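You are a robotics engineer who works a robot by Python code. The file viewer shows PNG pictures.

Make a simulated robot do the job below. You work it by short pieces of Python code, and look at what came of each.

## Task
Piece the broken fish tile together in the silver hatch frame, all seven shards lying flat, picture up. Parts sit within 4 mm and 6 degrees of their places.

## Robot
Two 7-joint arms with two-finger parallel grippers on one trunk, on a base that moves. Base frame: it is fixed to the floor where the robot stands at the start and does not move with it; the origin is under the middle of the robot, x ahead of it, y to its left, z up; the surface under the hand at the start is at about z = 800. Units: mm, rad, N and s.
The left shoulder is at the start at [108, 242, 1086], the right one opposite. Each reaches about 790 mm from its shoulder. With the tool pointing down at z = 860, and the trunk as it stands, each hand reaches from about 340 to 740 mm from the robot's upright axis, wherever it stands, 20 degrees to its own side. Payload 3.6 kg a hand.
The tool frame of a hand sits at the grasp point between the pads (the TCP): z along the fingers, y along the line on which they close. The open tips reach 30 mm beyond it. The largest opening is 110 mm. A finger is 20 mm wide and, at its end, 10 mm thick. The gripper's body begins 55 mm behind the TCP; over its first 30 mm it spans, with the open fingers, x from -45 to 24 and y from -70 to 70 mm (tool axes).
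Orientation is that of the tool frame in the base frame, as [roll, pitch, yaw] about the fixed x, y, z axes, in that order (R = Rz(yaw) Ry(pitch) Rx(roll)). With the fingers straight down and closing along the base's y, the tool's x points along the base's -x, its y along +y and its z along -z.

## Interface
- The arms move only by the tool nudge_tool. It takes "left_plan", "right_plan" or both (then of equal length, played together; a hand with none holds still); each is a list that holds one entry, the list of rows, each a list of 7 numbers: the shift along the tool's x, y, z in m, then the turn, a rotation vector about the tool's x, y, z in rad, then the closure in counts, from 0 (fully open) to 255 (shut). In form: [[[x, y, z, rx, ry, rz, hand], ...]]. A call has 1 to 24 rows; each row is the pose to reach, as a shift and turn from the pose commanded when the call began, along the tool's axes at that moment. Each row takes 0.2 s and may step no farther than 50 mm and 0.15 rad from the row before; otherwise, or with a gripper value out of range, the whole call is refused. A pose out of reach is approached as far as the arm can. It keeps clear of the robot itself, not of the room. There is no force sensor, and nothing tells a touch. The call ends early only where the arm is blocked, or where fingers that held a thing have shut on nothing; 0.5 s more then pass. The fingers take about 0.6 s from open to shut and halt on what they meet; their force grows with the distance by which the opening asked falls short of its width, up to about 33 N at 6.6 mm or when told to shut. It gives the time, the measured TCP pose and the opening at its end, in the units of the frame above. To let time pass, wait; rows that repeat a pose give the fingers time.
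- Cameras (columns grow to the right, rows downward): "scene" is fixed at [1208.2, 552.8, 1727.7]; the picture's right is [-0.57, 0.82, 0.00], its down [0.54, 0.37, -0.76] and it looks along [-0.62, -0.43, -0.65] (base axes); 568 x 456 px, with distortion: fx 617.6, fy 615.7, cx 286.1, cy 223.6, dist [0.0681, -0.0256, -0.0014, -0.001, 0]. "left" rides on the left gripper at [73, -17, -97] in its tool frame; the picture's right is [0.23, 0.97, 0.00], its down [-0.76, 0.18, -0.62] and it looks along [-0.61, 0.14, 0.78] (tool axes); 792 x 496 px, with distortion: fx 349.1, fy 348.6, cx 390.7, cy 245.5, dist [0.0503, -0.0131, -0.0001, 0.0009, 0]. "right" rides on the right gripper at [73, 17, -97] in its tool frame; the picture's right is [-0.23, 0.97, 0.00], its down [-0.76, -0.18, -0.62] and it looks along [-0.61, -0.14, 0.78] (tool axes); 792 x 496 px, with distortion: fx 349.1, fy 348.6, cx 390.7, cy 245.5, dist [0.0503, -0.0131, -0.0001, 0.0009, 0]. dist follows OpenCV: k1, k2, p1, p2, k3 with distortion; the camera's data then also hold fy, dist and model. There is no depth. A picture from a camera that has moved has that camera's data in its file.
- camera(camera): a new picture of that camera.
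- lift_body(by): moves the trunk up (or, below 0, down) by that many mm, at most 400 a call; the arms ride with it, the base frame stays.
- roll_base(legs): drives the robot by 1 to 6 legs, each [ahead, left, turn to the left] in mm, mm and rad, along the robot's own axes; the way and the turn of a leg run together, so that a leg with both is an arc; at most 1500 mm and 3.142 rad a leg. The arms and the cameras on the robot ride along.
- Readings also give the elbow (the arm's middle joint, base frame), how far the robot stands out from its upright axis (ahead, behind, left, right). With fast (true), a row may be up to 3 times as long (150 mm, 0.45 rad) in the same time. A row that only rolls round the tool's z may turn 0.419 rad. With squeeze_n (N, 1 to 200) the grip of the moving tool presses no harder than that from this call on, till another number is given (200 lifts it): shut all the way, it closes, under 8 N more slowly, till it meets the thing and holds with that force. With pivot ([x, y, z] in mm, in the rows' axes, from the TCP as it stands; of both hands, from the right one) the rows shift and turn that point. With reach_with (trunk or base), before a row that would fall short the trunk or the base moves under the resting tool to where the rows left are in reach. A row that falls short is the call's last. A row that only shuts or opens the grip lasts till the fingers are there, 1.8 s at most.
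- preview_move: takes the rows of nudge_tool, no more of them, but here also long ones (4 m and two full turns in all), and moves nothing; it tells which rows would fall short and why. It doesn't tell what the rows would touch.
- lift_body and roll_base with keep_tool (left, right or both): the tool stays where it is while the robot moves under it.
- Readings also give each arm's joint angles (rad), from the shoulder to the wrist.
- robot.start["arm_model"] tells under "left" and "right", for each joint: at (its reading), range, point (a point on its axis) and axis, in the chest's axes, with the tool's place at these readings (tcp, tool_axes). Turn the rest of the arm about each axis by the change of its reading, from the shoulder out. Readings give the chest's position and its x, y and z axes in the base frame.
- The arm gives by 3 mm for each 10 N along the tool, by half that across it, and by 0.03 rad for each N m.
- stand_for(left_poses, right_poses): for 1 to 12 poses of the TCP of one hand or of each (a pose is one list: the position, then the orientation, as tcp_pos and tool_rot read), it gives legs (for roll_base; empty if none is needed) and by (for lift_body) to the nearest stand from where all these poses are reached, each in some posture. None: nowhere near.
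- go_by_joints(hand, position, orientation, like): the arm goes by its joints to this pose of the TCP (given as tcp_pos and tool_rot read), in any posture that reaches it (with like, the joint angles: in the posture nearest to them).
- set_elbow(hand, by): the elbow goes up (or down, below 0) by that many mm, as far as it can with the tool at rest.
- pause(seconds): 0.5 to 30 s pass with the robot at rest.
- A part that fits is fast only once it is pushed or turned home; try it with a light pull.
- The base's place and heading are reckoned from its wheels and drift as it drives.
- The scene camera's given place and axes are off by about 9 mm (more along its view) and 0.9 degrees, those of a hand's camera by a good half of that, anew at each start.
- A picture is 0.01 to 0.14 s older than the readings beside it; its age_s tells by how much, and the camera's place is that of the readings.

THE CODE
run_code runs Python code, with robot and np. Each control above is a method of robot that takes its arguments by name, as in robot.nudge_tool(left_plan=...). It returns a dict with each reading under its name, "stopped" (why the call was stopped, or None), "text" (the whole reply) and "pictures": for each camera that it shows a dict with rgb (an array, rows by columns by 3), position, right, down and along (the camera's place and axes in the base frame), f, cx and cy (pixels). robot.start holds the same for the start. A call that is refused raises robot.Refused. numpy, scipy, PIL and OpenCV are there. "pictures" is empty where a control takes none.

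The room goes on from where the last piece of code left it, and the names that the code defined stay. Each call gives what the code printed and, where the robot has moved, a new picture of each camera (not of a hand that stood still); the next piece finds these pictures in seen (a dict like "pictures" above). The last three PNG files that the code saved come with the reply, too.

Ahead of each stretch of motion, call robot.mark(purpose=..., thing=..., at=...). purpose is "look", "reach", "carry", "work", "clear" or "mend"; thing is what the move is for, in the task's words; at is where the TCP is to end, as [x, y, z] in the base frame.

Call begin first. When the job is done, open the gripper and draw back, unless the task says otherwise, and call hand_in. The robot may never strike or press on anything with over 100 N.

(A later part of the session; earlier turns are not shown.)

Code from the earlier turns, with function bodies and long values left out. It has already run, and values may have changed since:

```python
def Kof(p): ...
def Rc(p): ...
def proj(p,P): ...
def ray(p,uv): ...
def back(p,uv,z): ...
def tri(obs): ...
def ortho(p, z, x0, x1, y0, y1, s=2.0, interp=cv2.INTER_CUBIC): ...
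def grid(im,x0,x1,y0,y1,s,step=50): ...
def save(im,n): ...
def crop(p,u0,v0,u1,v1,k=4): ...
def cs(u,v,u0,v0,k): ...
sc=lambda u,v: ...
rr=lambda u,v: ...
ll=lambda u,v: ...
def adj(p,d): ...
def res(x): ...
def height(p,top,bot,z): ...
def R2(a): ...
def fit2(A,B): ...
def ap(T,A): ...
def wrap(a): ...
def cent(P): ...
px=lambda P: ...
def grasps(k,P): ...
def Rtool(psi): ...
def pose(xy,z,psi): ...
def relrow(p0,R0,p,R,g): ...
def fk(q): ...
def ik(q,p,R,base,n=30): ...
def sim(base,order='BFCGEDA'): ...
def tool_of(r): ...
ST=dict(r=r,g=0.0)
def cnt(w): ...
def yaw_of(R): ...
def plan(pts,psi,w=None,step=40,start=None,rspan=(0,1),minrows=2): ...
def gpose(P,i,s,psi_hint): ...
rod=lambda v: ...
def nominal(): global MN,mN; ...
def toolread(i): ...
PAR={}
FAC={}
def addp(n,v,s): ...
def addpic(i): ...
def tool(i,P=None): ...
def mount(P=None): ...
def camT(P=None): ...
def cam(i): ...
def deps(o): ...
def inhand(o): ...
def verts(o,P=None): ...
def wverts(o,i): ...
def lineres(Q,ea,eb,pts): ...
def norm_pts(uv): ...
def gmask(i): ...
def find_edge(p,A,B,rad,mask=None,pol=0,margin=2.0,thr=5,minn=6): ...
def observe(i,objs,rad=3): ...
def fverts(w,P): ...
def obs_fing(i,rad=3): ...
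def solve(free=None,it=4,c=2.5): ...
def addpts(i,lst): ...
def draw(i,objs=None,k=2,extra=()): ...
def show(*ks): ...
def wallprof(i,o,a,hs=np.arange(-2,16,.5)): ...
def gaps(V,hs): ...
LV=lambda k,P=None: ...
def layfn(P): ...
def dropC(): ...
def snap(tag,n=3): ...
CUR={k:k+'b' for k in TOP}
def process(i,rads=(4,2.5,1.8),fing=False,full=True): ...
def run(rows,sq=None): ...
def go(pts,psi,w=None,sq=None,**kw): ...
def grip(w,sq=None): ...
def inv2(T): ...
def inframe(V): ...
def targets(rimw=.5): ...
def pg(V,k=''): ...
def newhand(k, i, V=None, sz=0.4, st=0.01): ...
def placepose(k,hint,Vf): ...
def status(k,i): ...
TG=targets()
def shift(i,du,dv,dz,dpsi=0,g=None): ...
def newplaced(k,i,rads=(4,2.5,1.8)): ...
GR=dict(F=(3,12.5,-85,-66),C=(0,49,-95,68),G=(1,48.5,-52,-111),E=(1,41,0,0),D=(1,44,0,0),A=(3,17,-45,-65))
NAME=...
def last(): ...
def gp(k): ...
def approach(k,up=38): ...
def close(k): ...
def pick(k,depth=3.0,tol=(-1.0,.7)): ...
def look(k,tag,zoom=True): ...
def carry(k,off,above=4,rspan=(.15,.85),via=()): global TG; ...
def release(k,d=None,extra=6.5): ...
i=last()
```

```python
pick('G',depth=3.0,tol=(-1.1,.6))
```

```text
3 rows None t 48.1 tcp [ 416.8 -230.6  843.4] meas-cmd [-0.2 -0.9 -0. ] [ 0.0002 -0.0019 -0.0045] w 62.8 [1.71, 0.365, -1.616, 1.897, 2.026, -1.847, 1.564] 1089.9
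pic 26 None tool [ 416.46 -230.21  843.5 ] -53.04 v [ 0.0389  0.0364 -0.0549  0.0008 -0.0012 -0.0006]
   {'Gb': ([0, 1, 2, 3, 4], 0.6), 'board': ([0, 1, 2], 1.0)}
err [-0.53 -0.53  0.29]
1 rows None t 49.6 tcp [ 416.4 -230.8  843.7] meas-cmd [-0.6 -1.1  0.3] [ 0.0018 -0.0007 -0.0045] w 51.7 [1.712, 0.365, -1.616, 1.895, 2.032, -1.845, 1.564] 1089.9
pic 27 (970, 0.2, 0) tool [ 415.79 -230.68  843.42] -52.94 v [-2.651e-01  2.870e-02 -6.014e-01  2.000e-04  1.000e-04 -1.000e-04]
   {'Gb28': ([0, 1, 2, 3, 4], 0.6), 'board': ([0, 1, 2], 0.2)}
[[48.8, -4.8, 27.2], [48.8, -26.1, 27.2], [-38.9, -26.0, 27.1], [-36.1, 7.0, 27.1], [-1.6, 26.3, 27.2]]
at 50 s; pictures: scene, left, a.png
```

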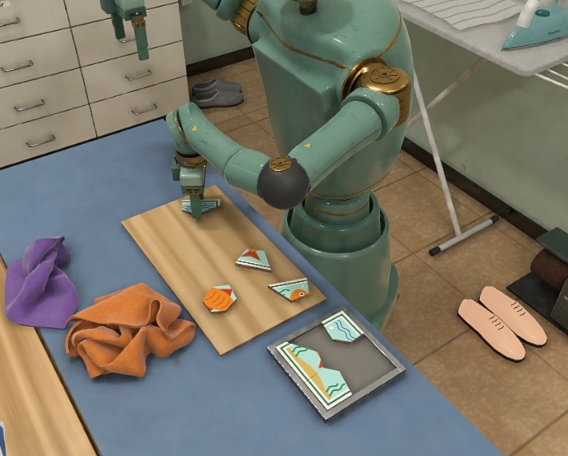

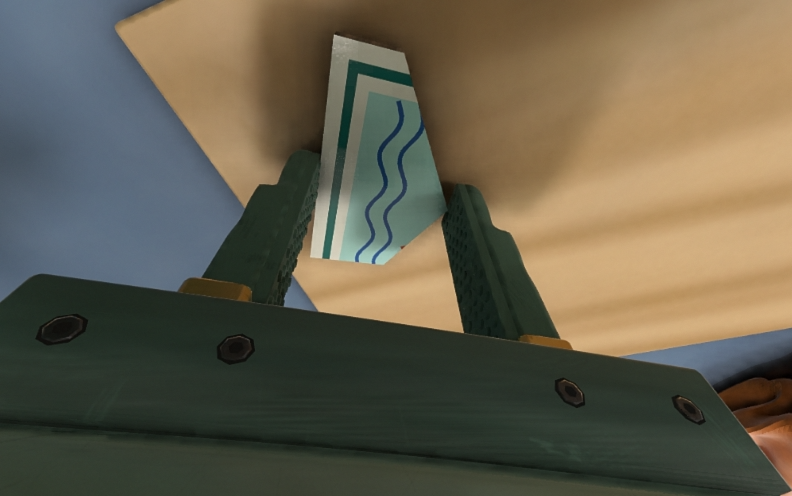

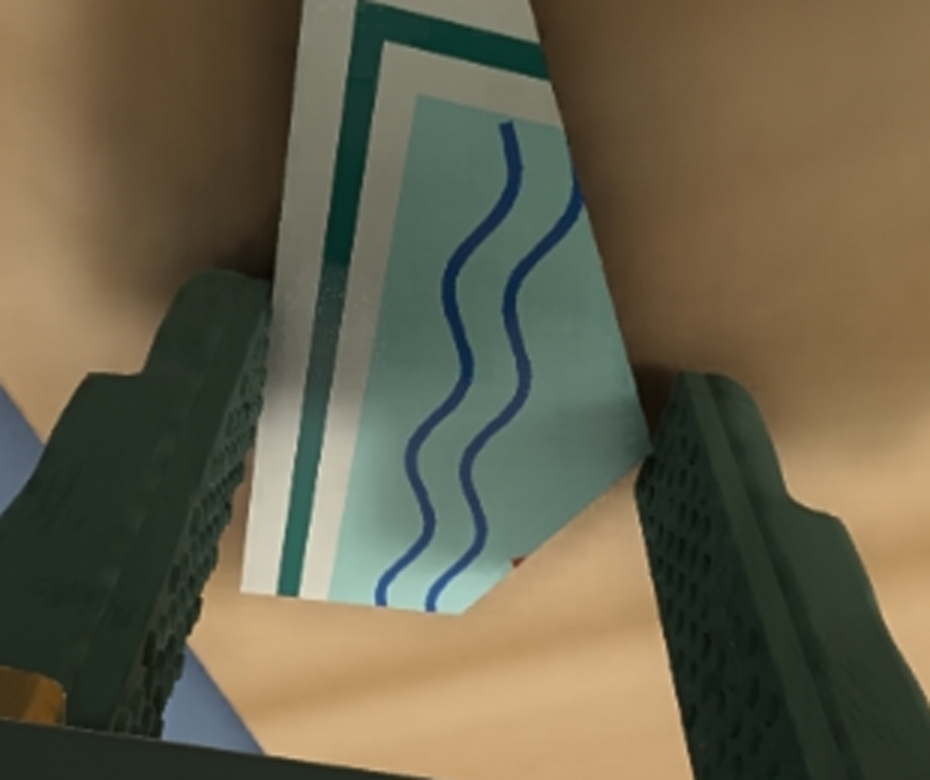

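```python
def carry(k,off,above=4,rspan=(.15,.85),via=(),step=42):
    global TG
    i=last();TG=targets();newhand(k,i);print('in hand',PAR['T'+CUR[k]].round(3));c,psi,dz=placepose(k,GR[k][3],TG[k]+off);t,R=ST['cmd']=tool(i)
    robot.mark(purpose='carry',thing=NAME[k],at=[*map(float,c),float(PAR['zp'][0]+dz)])
    go([t+[0,0,42],*via,np.r_[c,886],np.r_[c,PAR['zf'][0]+above+8+dz]],psi,start=(t,R),step=step,rspan=rspan)
    return look(k,'over',False)
carry('G',[0.2,-1.2],above=6.2,step=44);pg(TG)
```

```text
in hand [ 2.7189e+01  5.0005e+01 -3.1400e+00 -2.7175e+01 -1.0000e-03 -1.0000e-03]
21 rows None t 54.2 tcp [559.  282.5 855.5] meas-cmd [ 1.6 -0.8  0.1] [0.0039 0.0045 0.0003] w 51.7 [1.456, 1.66, -1.365, 1.707, 2.096, -1.698, -1.007] 1089.6
pic 28 (1006, 0.21, 0) tool [559.26 284.57 855.77] -111.15 v [ 3.9400e-02  1.3372e+00  5.7440e-01 -7.0000e-04 -0.0000e+00 -8.0000e-04]
   {'Cp27': ([0, 1, 2], 0.8), 'Bp15': ([0, 1, 2, 4], 2.3), 'Gh30': ([0, 1, 2, 3, 4], 0.4), 'Fp21': ([0, 3], 1.1), 'fi': ([1], 0.5), 'fo': ([0, 1, 2], 1.5)}
in hand [ 2.7156e+01  4.9998e+01 -3.1410e+00 -2.6919e+01 -3.0000e-03  1.0000e-03]
{'FG': [3.2, 3.2], 'G|0': [-1.6, -1.6], 'G|1': [2.7, 2.7]}
off target [ 2.28 -2.42] -0.04 top-rim [15.  15.1 14.9 14.7 14.6] tips-rim 11.76
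tool-cmd [1.9  1.28 0.38]
{'CD': [1.0, 0.9], 'BE': [1.0, 1.0], 'BC': [0.9, 1.0], 'EG': [0.9, 0.9], 'FG': [1.1, 1.1], 'DF': [1.1, 1.0], 'AB': [1.0, 1.0], 'AE': [1.0, 1.0], 'AG': [1.0, 1.0], 'AF': [1.0, 0.9], 'AD': [1.0, 1.1], 'AC': [1.0, 1.1], 'C|0': [0.1, 0.3], 'C|4': [0.9, 0.9], 'B|0': [0.6, 0.6], 'B|1': [0.3, 0.3], 'E|0': [0.3, 0.3], 'G|0': [0.7, 0.7], 'G|1': [0.3, 0.3], 'F|0': [0.8, 0.6], 'F|1': [0.1, 0.0], 'D|0': [0.3, 0.4]}
at 54 s; pictures: scene, left, a.png
```

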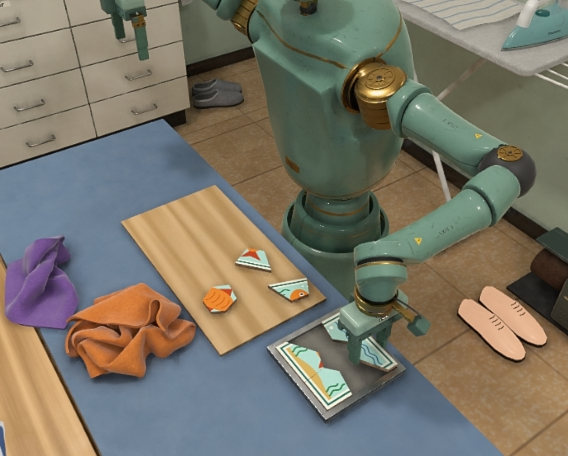

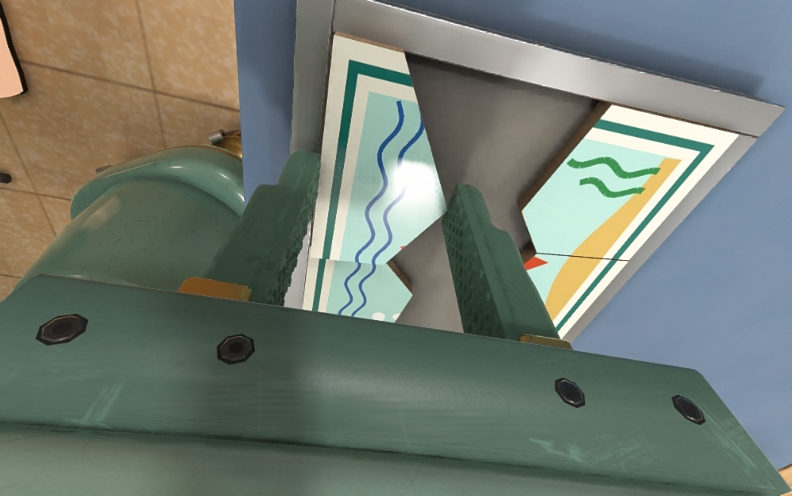

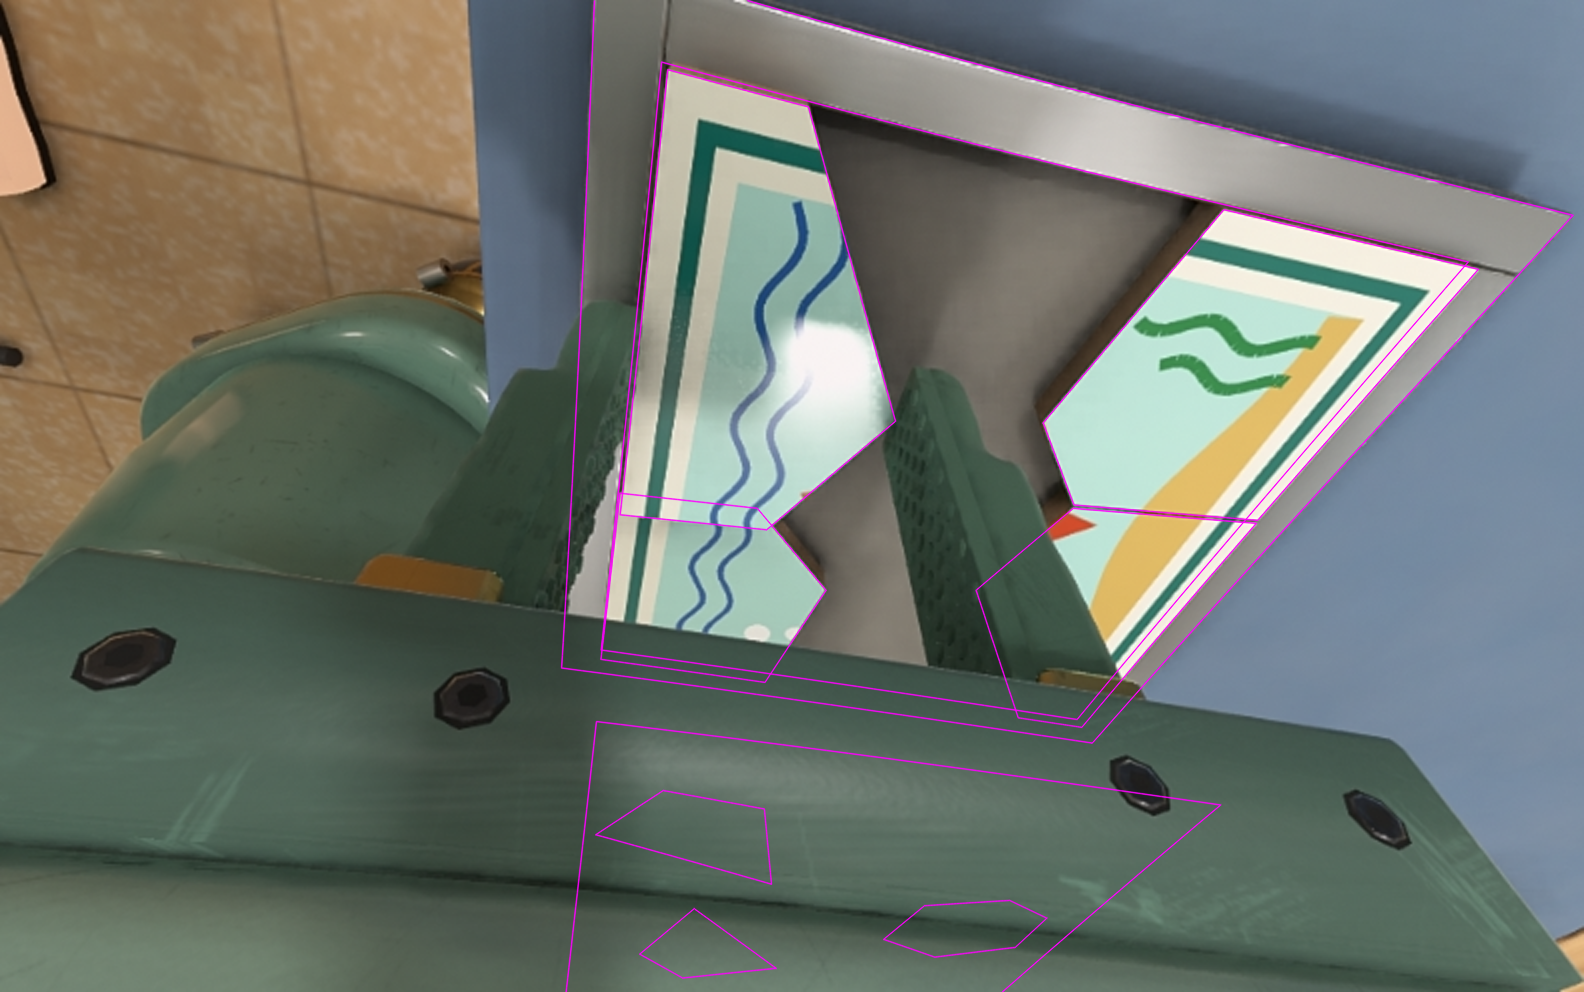

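```python
i=last();ST['cmd']=tool(i)
run([shift(i,-1.3,.8,-2.5),shift(i,-2.0,1.0,-5.2)])
look('G','half')
```

```text
2 rows None t 54.9 tcp [556.6 282.9 848.6] meas-cmd [-1.  -0.2 -2. ] [0.0012 0.0006 0.0004] w 51.7 [1.445, 1.665, -1.374, 1.719, 2.082, -1.672, -1.009] 1089.6
pic 29 (1042, 0.21, 0) tool [556.77 282.97 850.41] -111.15 v [ 1.7250e-01 -2.5950e-01  1.2947e+00 -1.0000e-03 -5.0000e-04 -6.0000e-04]
   {'Cp27': ([0, 1, 2], 0.5), 'Bp15': ([0, 1, 2, 4], 2.1), 'Gh31': ([0, 1, 2, 3, 4], 0.4), 'Fp21': ([0, 3], 0.2), 'fi': ([1], 0.3), 'fo': ([0, 1, 2], 1.4)}
in hand [ 2.7147e+01  5.0042e+01 -3.1400e+00 -2.7031e+01 -2.0000e-03 -1.0000e-03]
{'FG': [0.9, 0.9], 'G|0': [0.8, 0.9], 'G|1': [1.0, 1.0]}
off target [-0.12 -0.71] -0.01 top-rim [9.5 9.6 9.5 9.3 9.2] tips-rim 6.45
tool-cmd [-0.83 -0.09 -0.16]
at 55 s; pictures: scene, left, a.png
```

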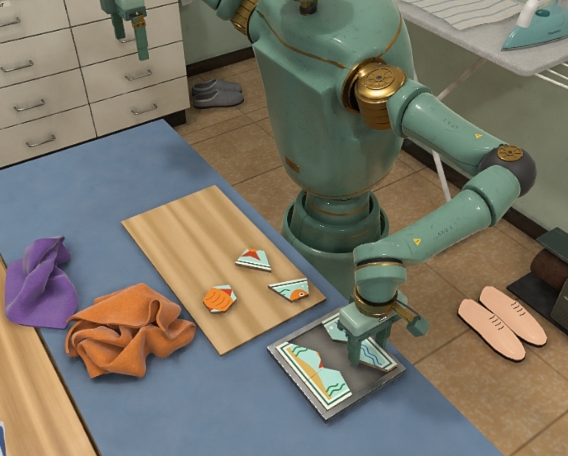

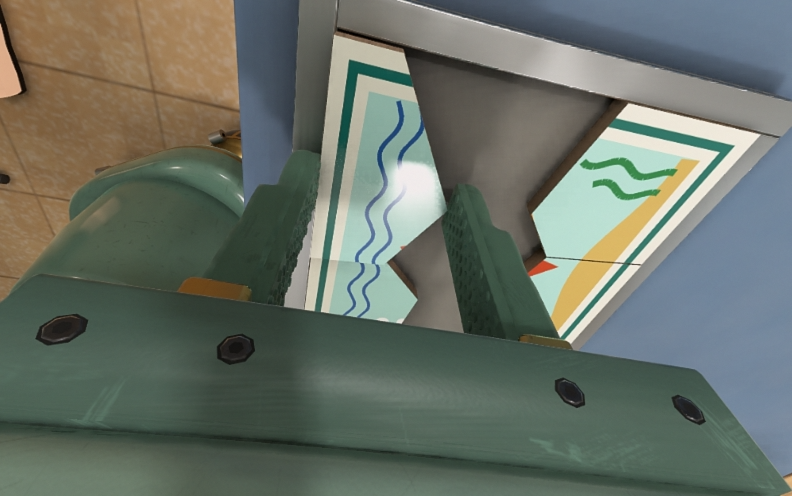

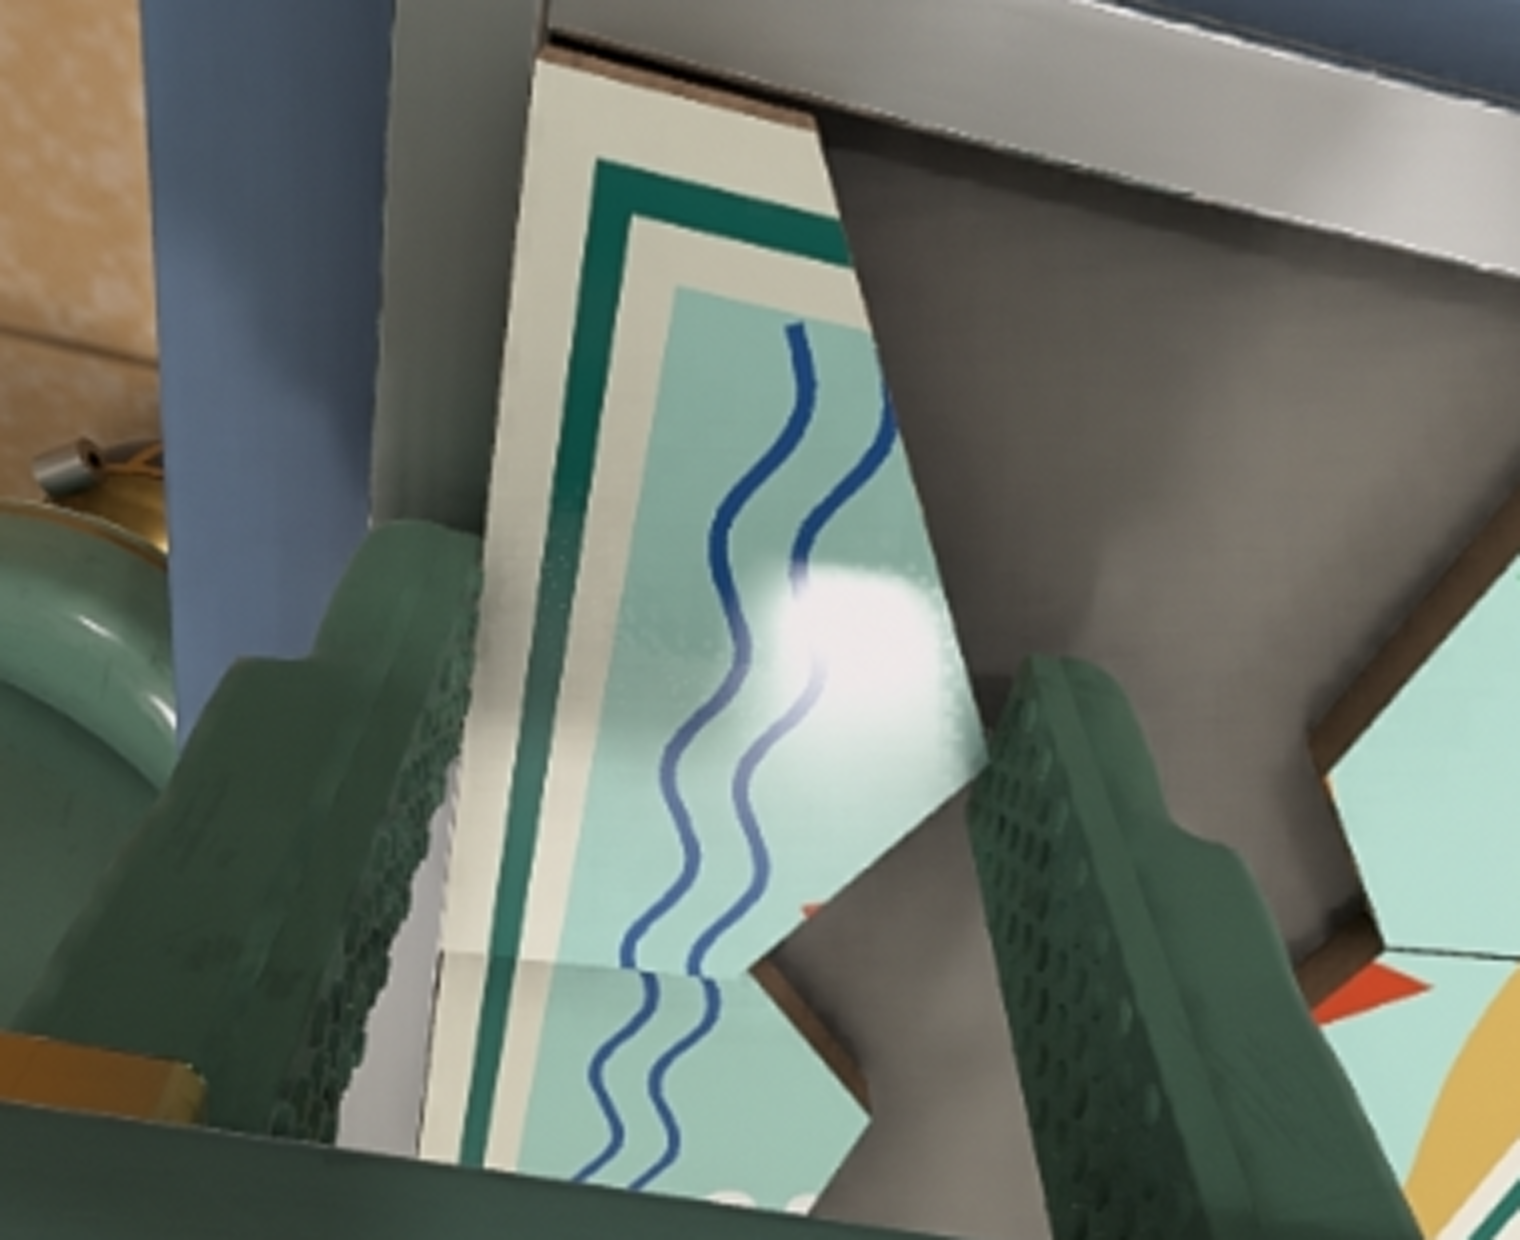

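```python
i=last();ST['cmd']=tool(i)
run([shift(i,0,0,-3.2),shift(i,0,.9,-5.3)])
look('G','in')
```

```text
2 rows None t 55.7 tcp [556.1 281.8 846.3] meas-cmd [ 0.2 -1.5  1.2] [0.0006 0.0009 0.0004] w 51.7 [1.438, 1.663, -1.382, 1.717, 2.072, -1.651, -1.018] 1089.6
pic 30 (1078, 0.21, 0) tool [556.17 283.14 845.84] -111.11 v [-4.13e-02  6.22e-01 -3.06e-01 -6.00e-04  5.00e-04 -5.00e-04]
   {'Cp27': ([0, 1, 2], 0.5), 'Bp15': ([0, 1, 2, 4], 1.8), 'Gh32': ([0, 1, 2, 3, 4], 0.4), 'Fp21': ([0, 3], 0.4), 'fi': ([1], 1.1), 'fo': ([0, 1, 2], 1.0)}
in hand [ 2.7126e+01  5.0017e+01 -3.1400e+00 -2.6998e+01 -2.0000e-03 -0.0000e+00]
{'FG': [1.0, 1.0], 'G|0': [0.8, 0.9], 'G|1': [0.4, 0.4]}
off target [-0.11 -0.1 ] 0.02 top-rim [4.9 5.  5.  4.8 4.7] tips-rim 1.86
tool-cmd [ 0.23 -0.15  0.73]
at 56 s; pictures: scene, left, a.png
```

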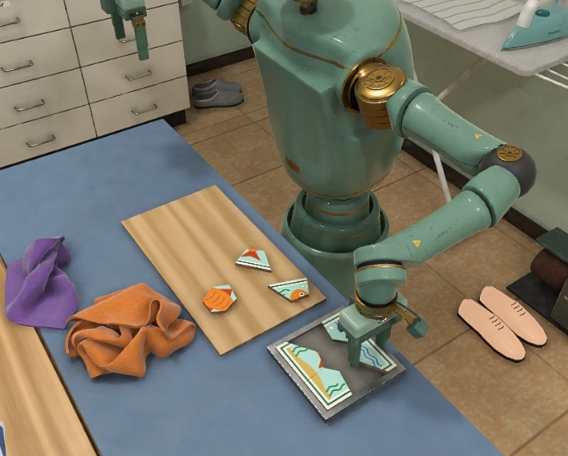

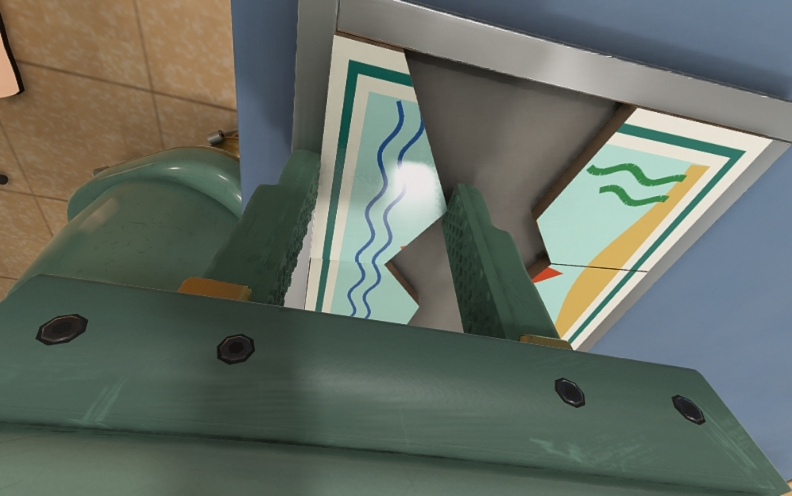

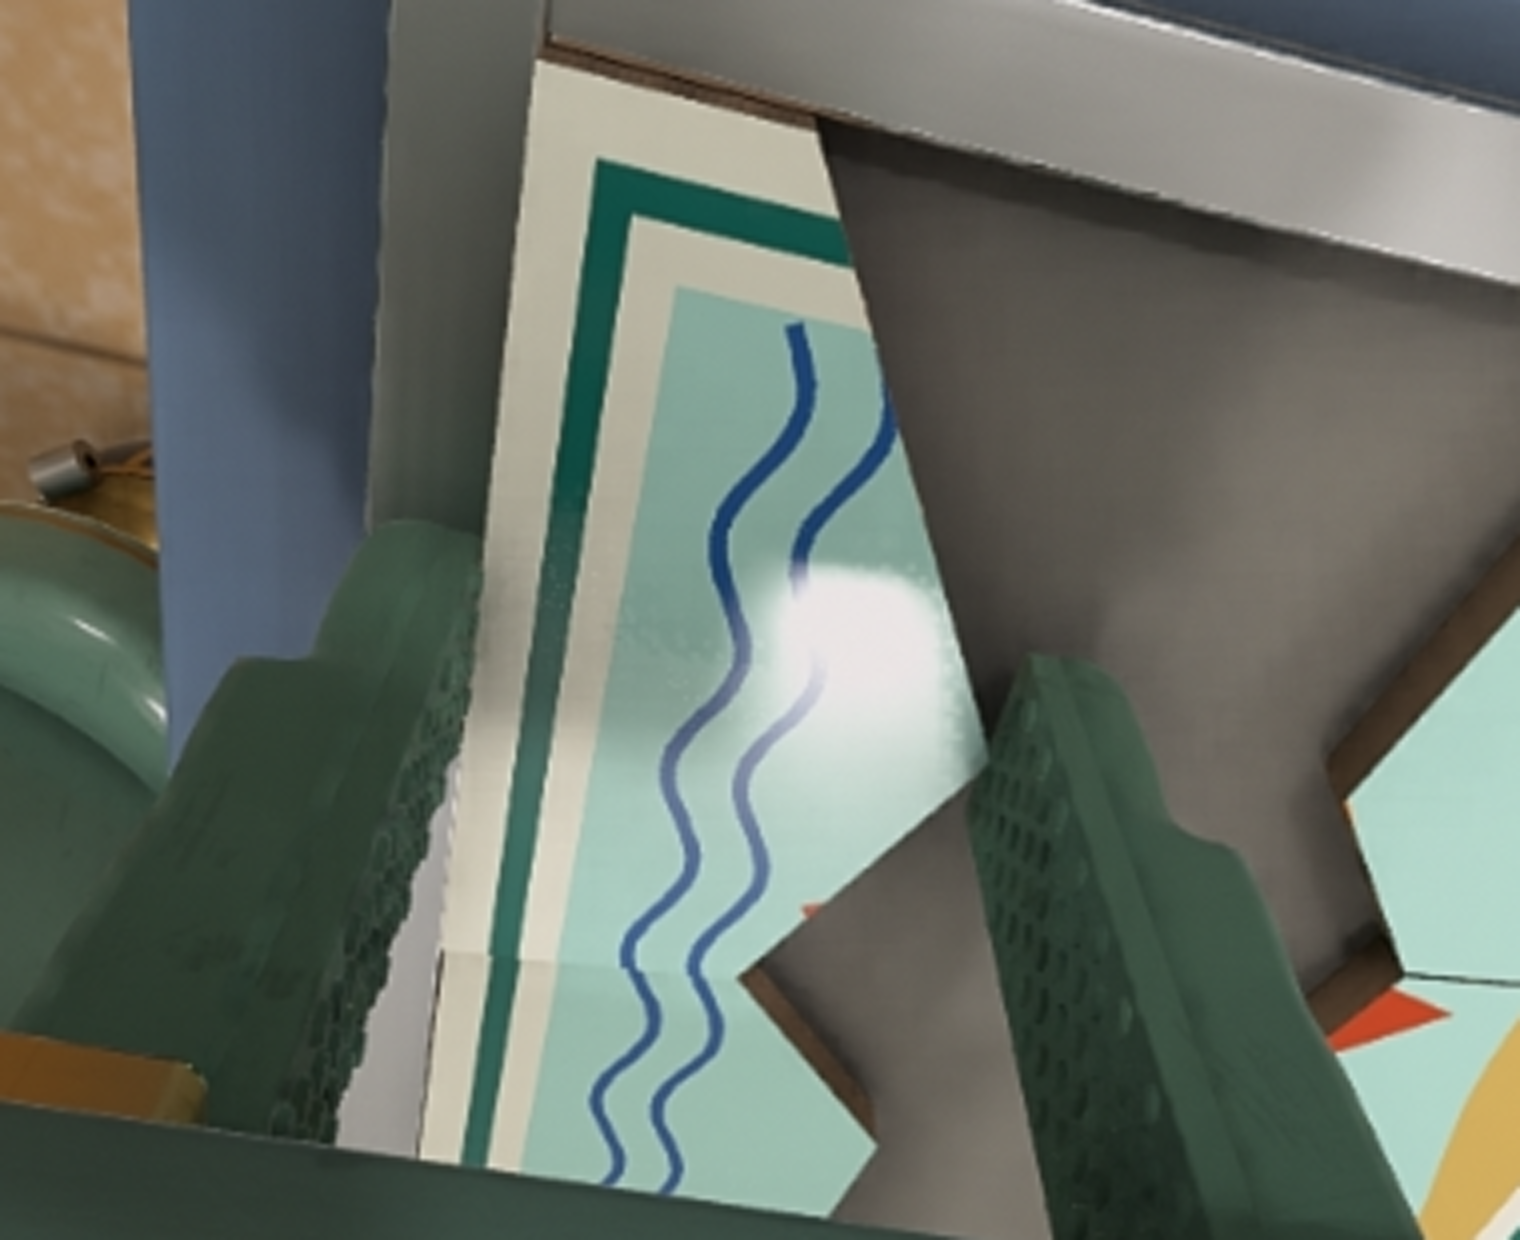

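```python
release('G');save(draw(last()),'b.png')
GR['E']=(0,30,-70,-21);DPS=dict(E=1.6)
def gp(k):
    c,psi,w=gpose(verts(CUR[k])[:,:2],*GR[k][:3]);return c,psi+DPS.get(k,0),w
f=FAC[(last(),CUR['G'])]
if len(f[2]['ea'])>=4 and np.abs(f[1](PAR)).max()<3.5: approach('E')
```

```text
1 rows None t 56.3 tcp [556.4 283.3 845.5] meas-cmd [ 0.2  0.2 -0.3] [ 0.0013  0.0016 -0.0004] w 58.7 [1.436, 1.663, -1.382, 1.716, 2.072, -1.649, -1.021] 1089.6
pic 31 (1114, 0.22, 0) tool [555.93 283.94 845.15] -111.15 v [-1.170e-01  8.190e-02 -4.575e-01 -8.000e-04  1.000e-04 -1.300e-03]
   {'Cp27': ([0, 1], 0.6), 'Bp15': ([0, 1, 2, 4], 1.5), 'Gp33': ([0, 1, 2, 3, 4], 0.7), 'Fp21': ([0, 3, 4], 1.2), 'fi': ([1], 1.5), 'fo': ([0, 1, 2], 0.8)}
{'FG': [1.1, 1.1], 'G|0': [0.8, 0.8], 'G|1': [0.4, 0.4]}
off target [-0.04 -0.06] -0.0 top-rim [3.4 3.4 3.4 3.4 3.4] tips-rim 1.16
tool-cmd [-0.23  0.8  -0.69]
13 rows None t 59.2 tcp [477.3 -31.4 858.5] meas-cmd [ 1.1 -0.2  2.2] [-0.0013 -0.0022  0.0071] w 62.6 [1.566, 1.044, -1.41, 2.197, 2.061, -1.943, 0.941] 1089.7
pic 32 (1148, 0.22, 0) tool [476.69 -31.62 857.67] -68.78 v [-4.753e-01 -2.442e-01 -2.296e-01 -4.000e-04 -1.000e-04 -5.000e-04]
   {'Eb': ([0, 1, 2, 3], 0.7), 'Db': ([0, 1], 0.3), 'Ab': ([0, 1, 2, 4, 5], 0.5), 'board': ([0, 2], 0.5), 'fing': ([0, 1, 3, 4], 1.5)}
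to go [-0.4  0.5 -1.4] -0.4
at 59 s; pictures: scene, left, b.png, a.png
```

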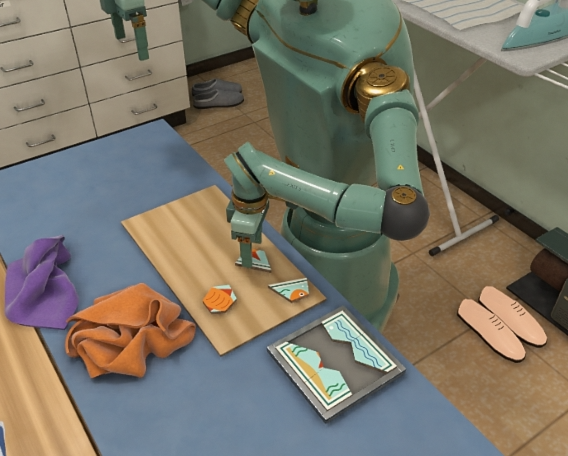

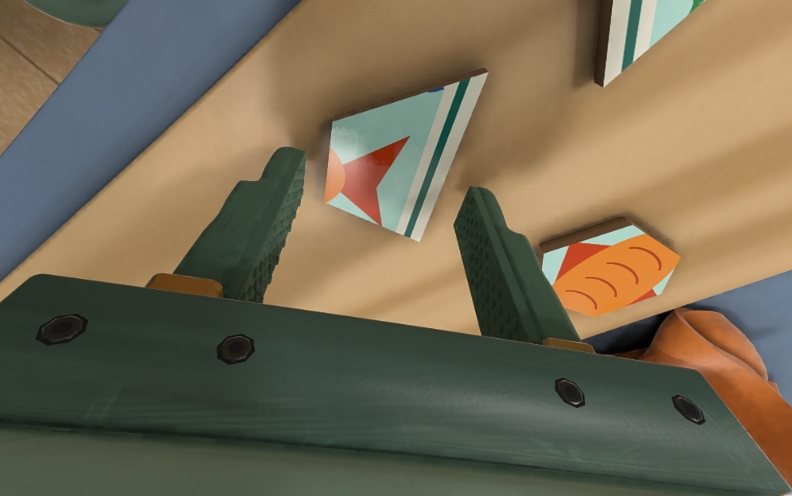

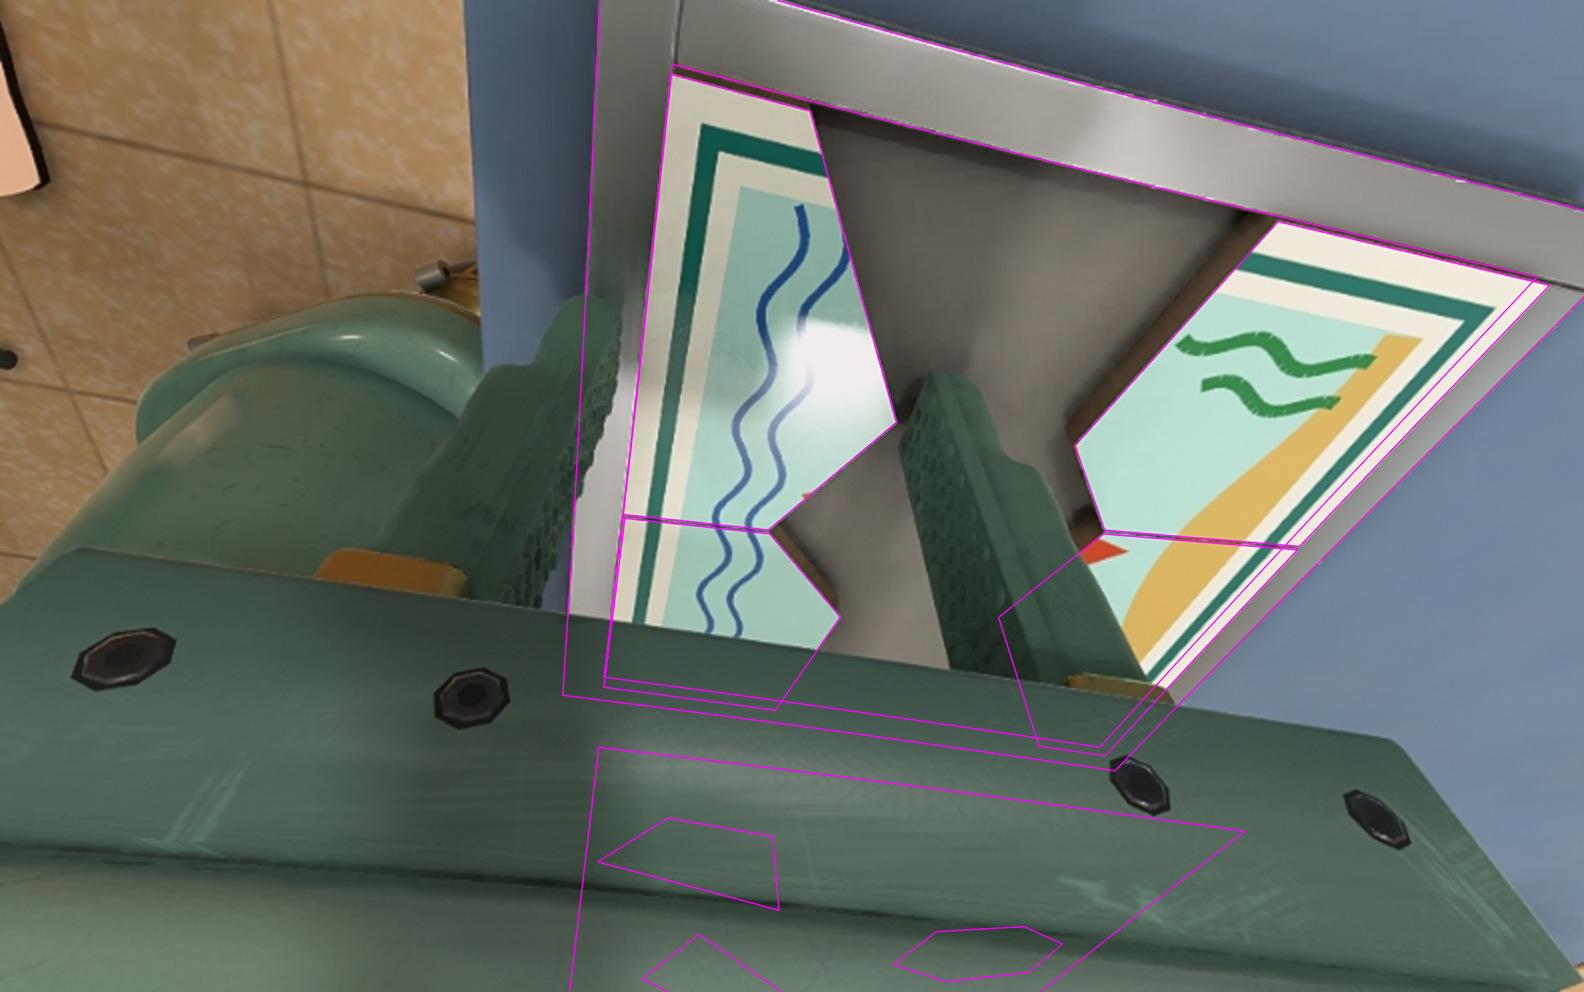

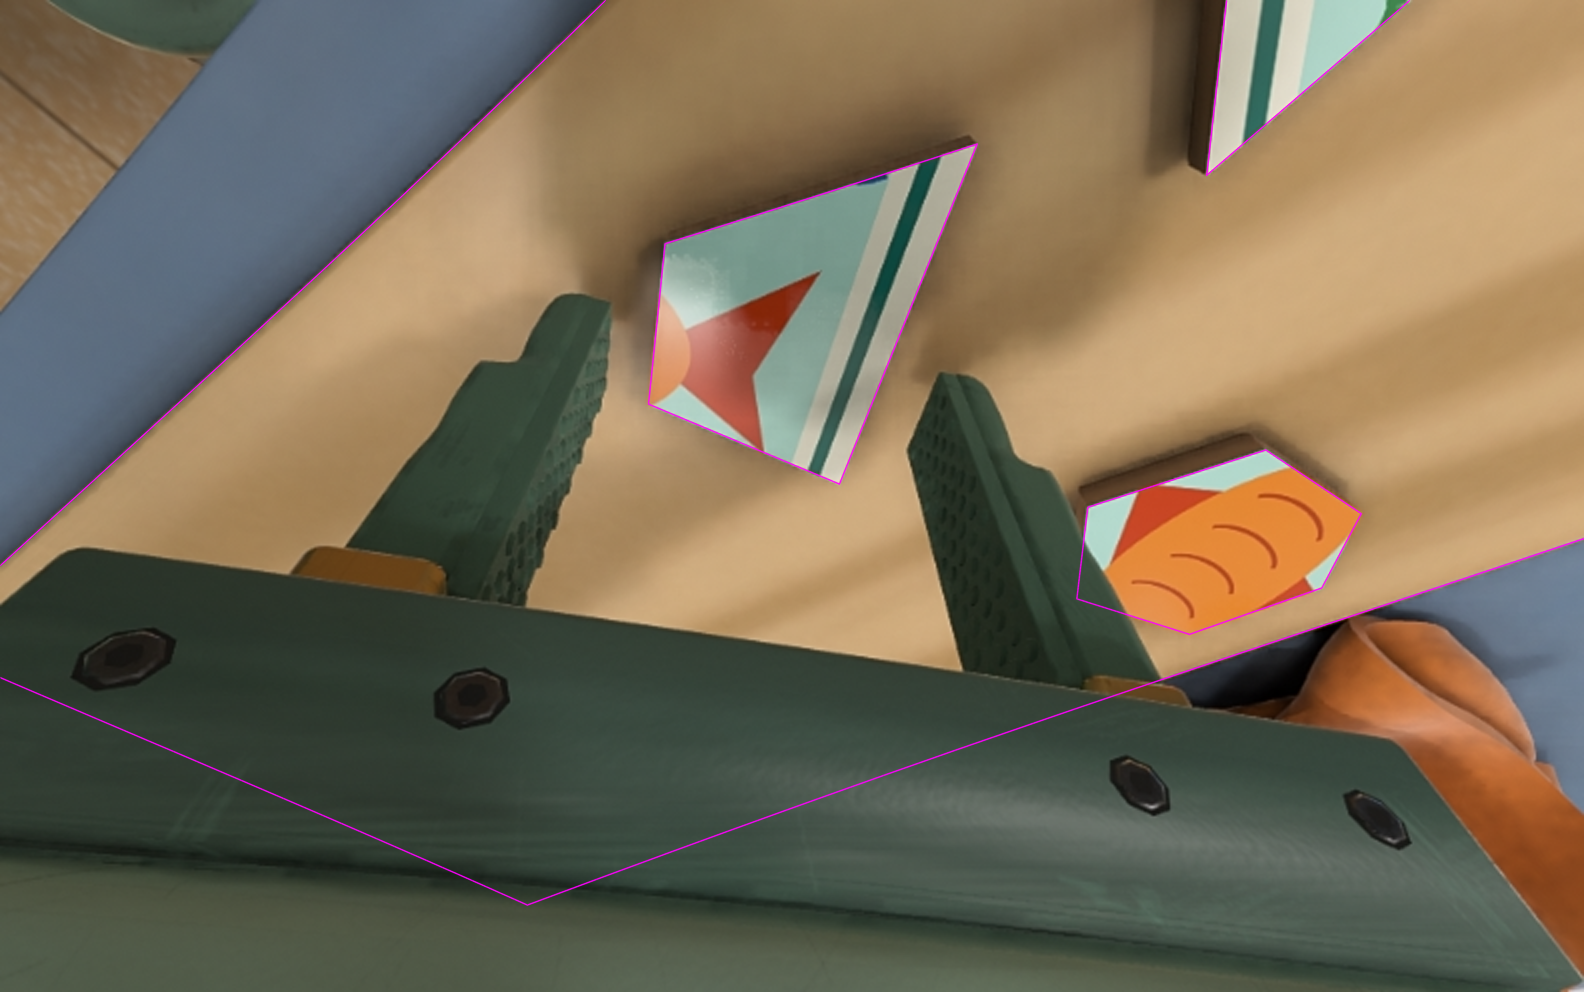

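```python
GR['E']=(0,27.5,-70,-21)
pick('E',depth=3.4,tol=(-1.3,.6))
```

```text
3 rows None t 60.1 tcp [476.6 -34.5 841.5] meas-cmd [-0.5 -1.  -1.5] [-0.0032 -0.0029 -0.0035] w 62.6 [1.524, 1.031, -1.414, 2.185, 2.004, -1.913, 0.916] 1089.7
pic 33 None tool [476.86 -34.28 842.42] -69.31 v [ 2.001e-01  6.010e-02 -4.490e-02 -2.000e-04 -2.000e-04  9.000e-04]
   {'Eb': ([0, 1, 2, 3], 0.7), 'Db': ([0, 1], 0.5), 'Ab': ([0, 1, 2, 3, 4, 5], 0.5), 'board': ([0, 2], 0.6)}
err [-0.22 -0.77 -0.41]
1 rows None t 61.8 tcp [476.7 -34.1 841.3] meas-cmd [-0.4 -0.6 -1.7] [-0.0043  0.0001 -0.0025] w 48.7 [1.524, 1.031, -1.415, 2.182, 2.007, -1.913, 0.913] 1089.7
pic 34 (1202, 0.22, 0) tool [477.06 -33.46 841.99] -69.32 v [ 2.830e-01 -1.988e-01 -2.429e-01 -3.000e-04  0.000e+00  2.000e-04]
   {'Eb34': ([0, 1, 3], 0.3), 'Db': ([0, 1], 0.3), 'Ab': ([0, 1, 2, 3, 4, 5], 0.3), 'board': ([0, 2], 0.4)}
[[-27.9, 24.0, 25.8], [49.8, 25.6, 25.6], [20.0, -25.0, 25.7], [-16.2, -23.9, 25.8]]
at 62 s; pictures: scene, left, a.png
```

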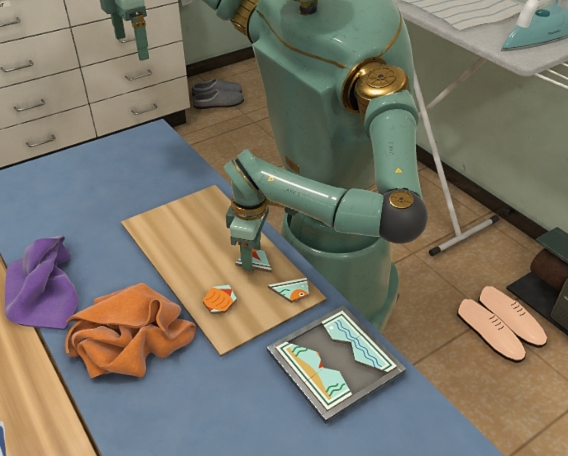

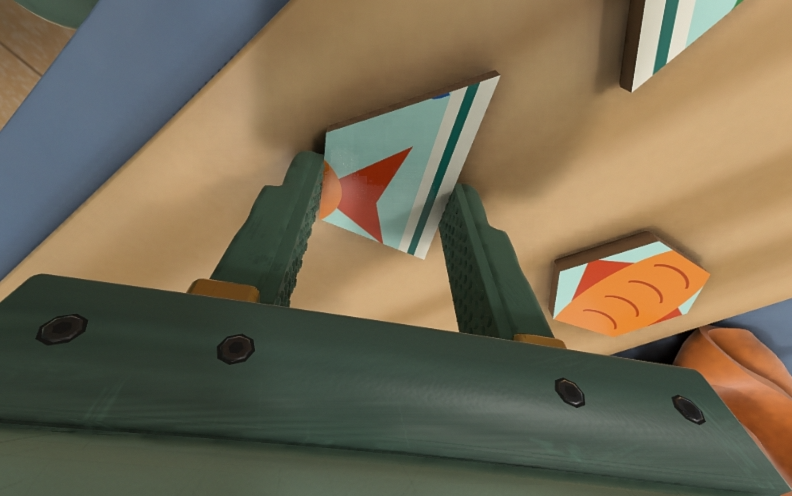

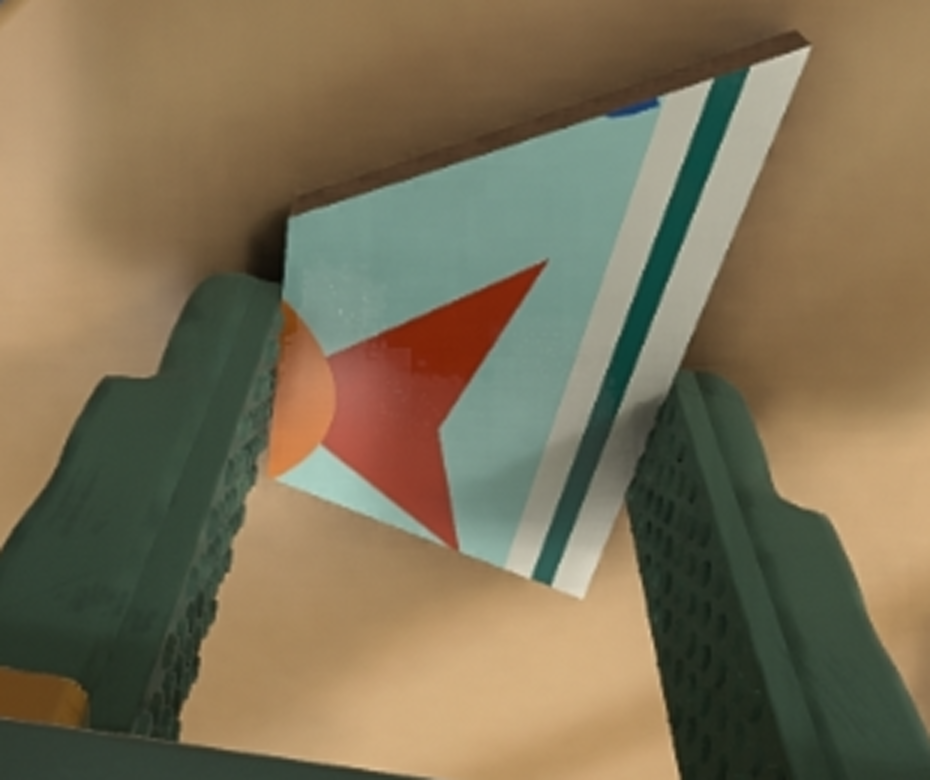

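```python
carry('E',[.8,.1],above=7,step=42);pg(TG)
```

```text
in hand [ 2.5360e+00 -5.1505e+01  1.5500e+00 -2.5730e+01  0.0000e+00  3.0000e-03]
15 rows None t 65.3 tcp [611.  287.9 854. ] meas-cmd [ 2.5 -2.6 -0.7] [ 0.0037 -0.0003 -0.0034] w 48.7 [1.461, 1.506, -1.316, 1.468, 2.098, -1.763, 0.524] 1089.7
pic 35 (1234, 0.23, 0) tool [609.78 288.75 854.86] -19.97 v [-4.589e-01  5.270e-01  8.355e-01  6.000e-04  2.000e-04  2.000e-04]
   {'Cp27': ([2, 3, 4], 0.9), 'Bp15': ([1], 0.7), 'Eh36': ([0, 1, 3], 0.1), 'Gp33': ([2, 3, 4], 0.9), 'Fp21': ([2, 3, 4], 1.2), 'fi': ([3], 0.9), 'fo': ([1, 3], 1.4)}
in hand [ 2.5410e+00 -5.1522e+01  1.5500e+00 -2.5737e+01 -1.0000e-03  4.0000e-03]
{'BE': [-0.6, -0.7], 'EG': [2.3, 2.4], 'E|0': [0.6, 0.4]}
off target [-0.18 -1.67] -0.12 top-rim [15.1 15.5 15.1 15. ] tips-rim 10.9
tool-cmd [ 1.3  -1.73  0.15]
{'CD': [1.0, 0.9], 'BE': [1.0, 1.0], 'BC': [1.0, 1.1], 'EG': [1.0, 0.9], 'FG': [1.1, 1.1], 'DF': [1.1, 1.0], 'AB': [1.0, 1.0], 'AE': [1.1, 1.1], 'AG': [1.0, 1.0], 'AF': [1.0, 0.9], 'AD': [1.1, 1.1], 'AC': [0.9, 1.0], 'C|0': [0.1, 0.3], 'C|4': [0.9, 0.9], 'B|0': [0.6, 0.6], 'B|1': [0.2, 0.2], 'E|0': [0.3, 0.3], 'G|0': [0.8, 0.8], 'G|1': [0.3, 0.3], 'F|0': [0.8, 0.6], 'F|1': [0.1, 0.0], 'D|0': [0.3, 0.3]}
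at 65 s; pictures: scene, left, a.png
```

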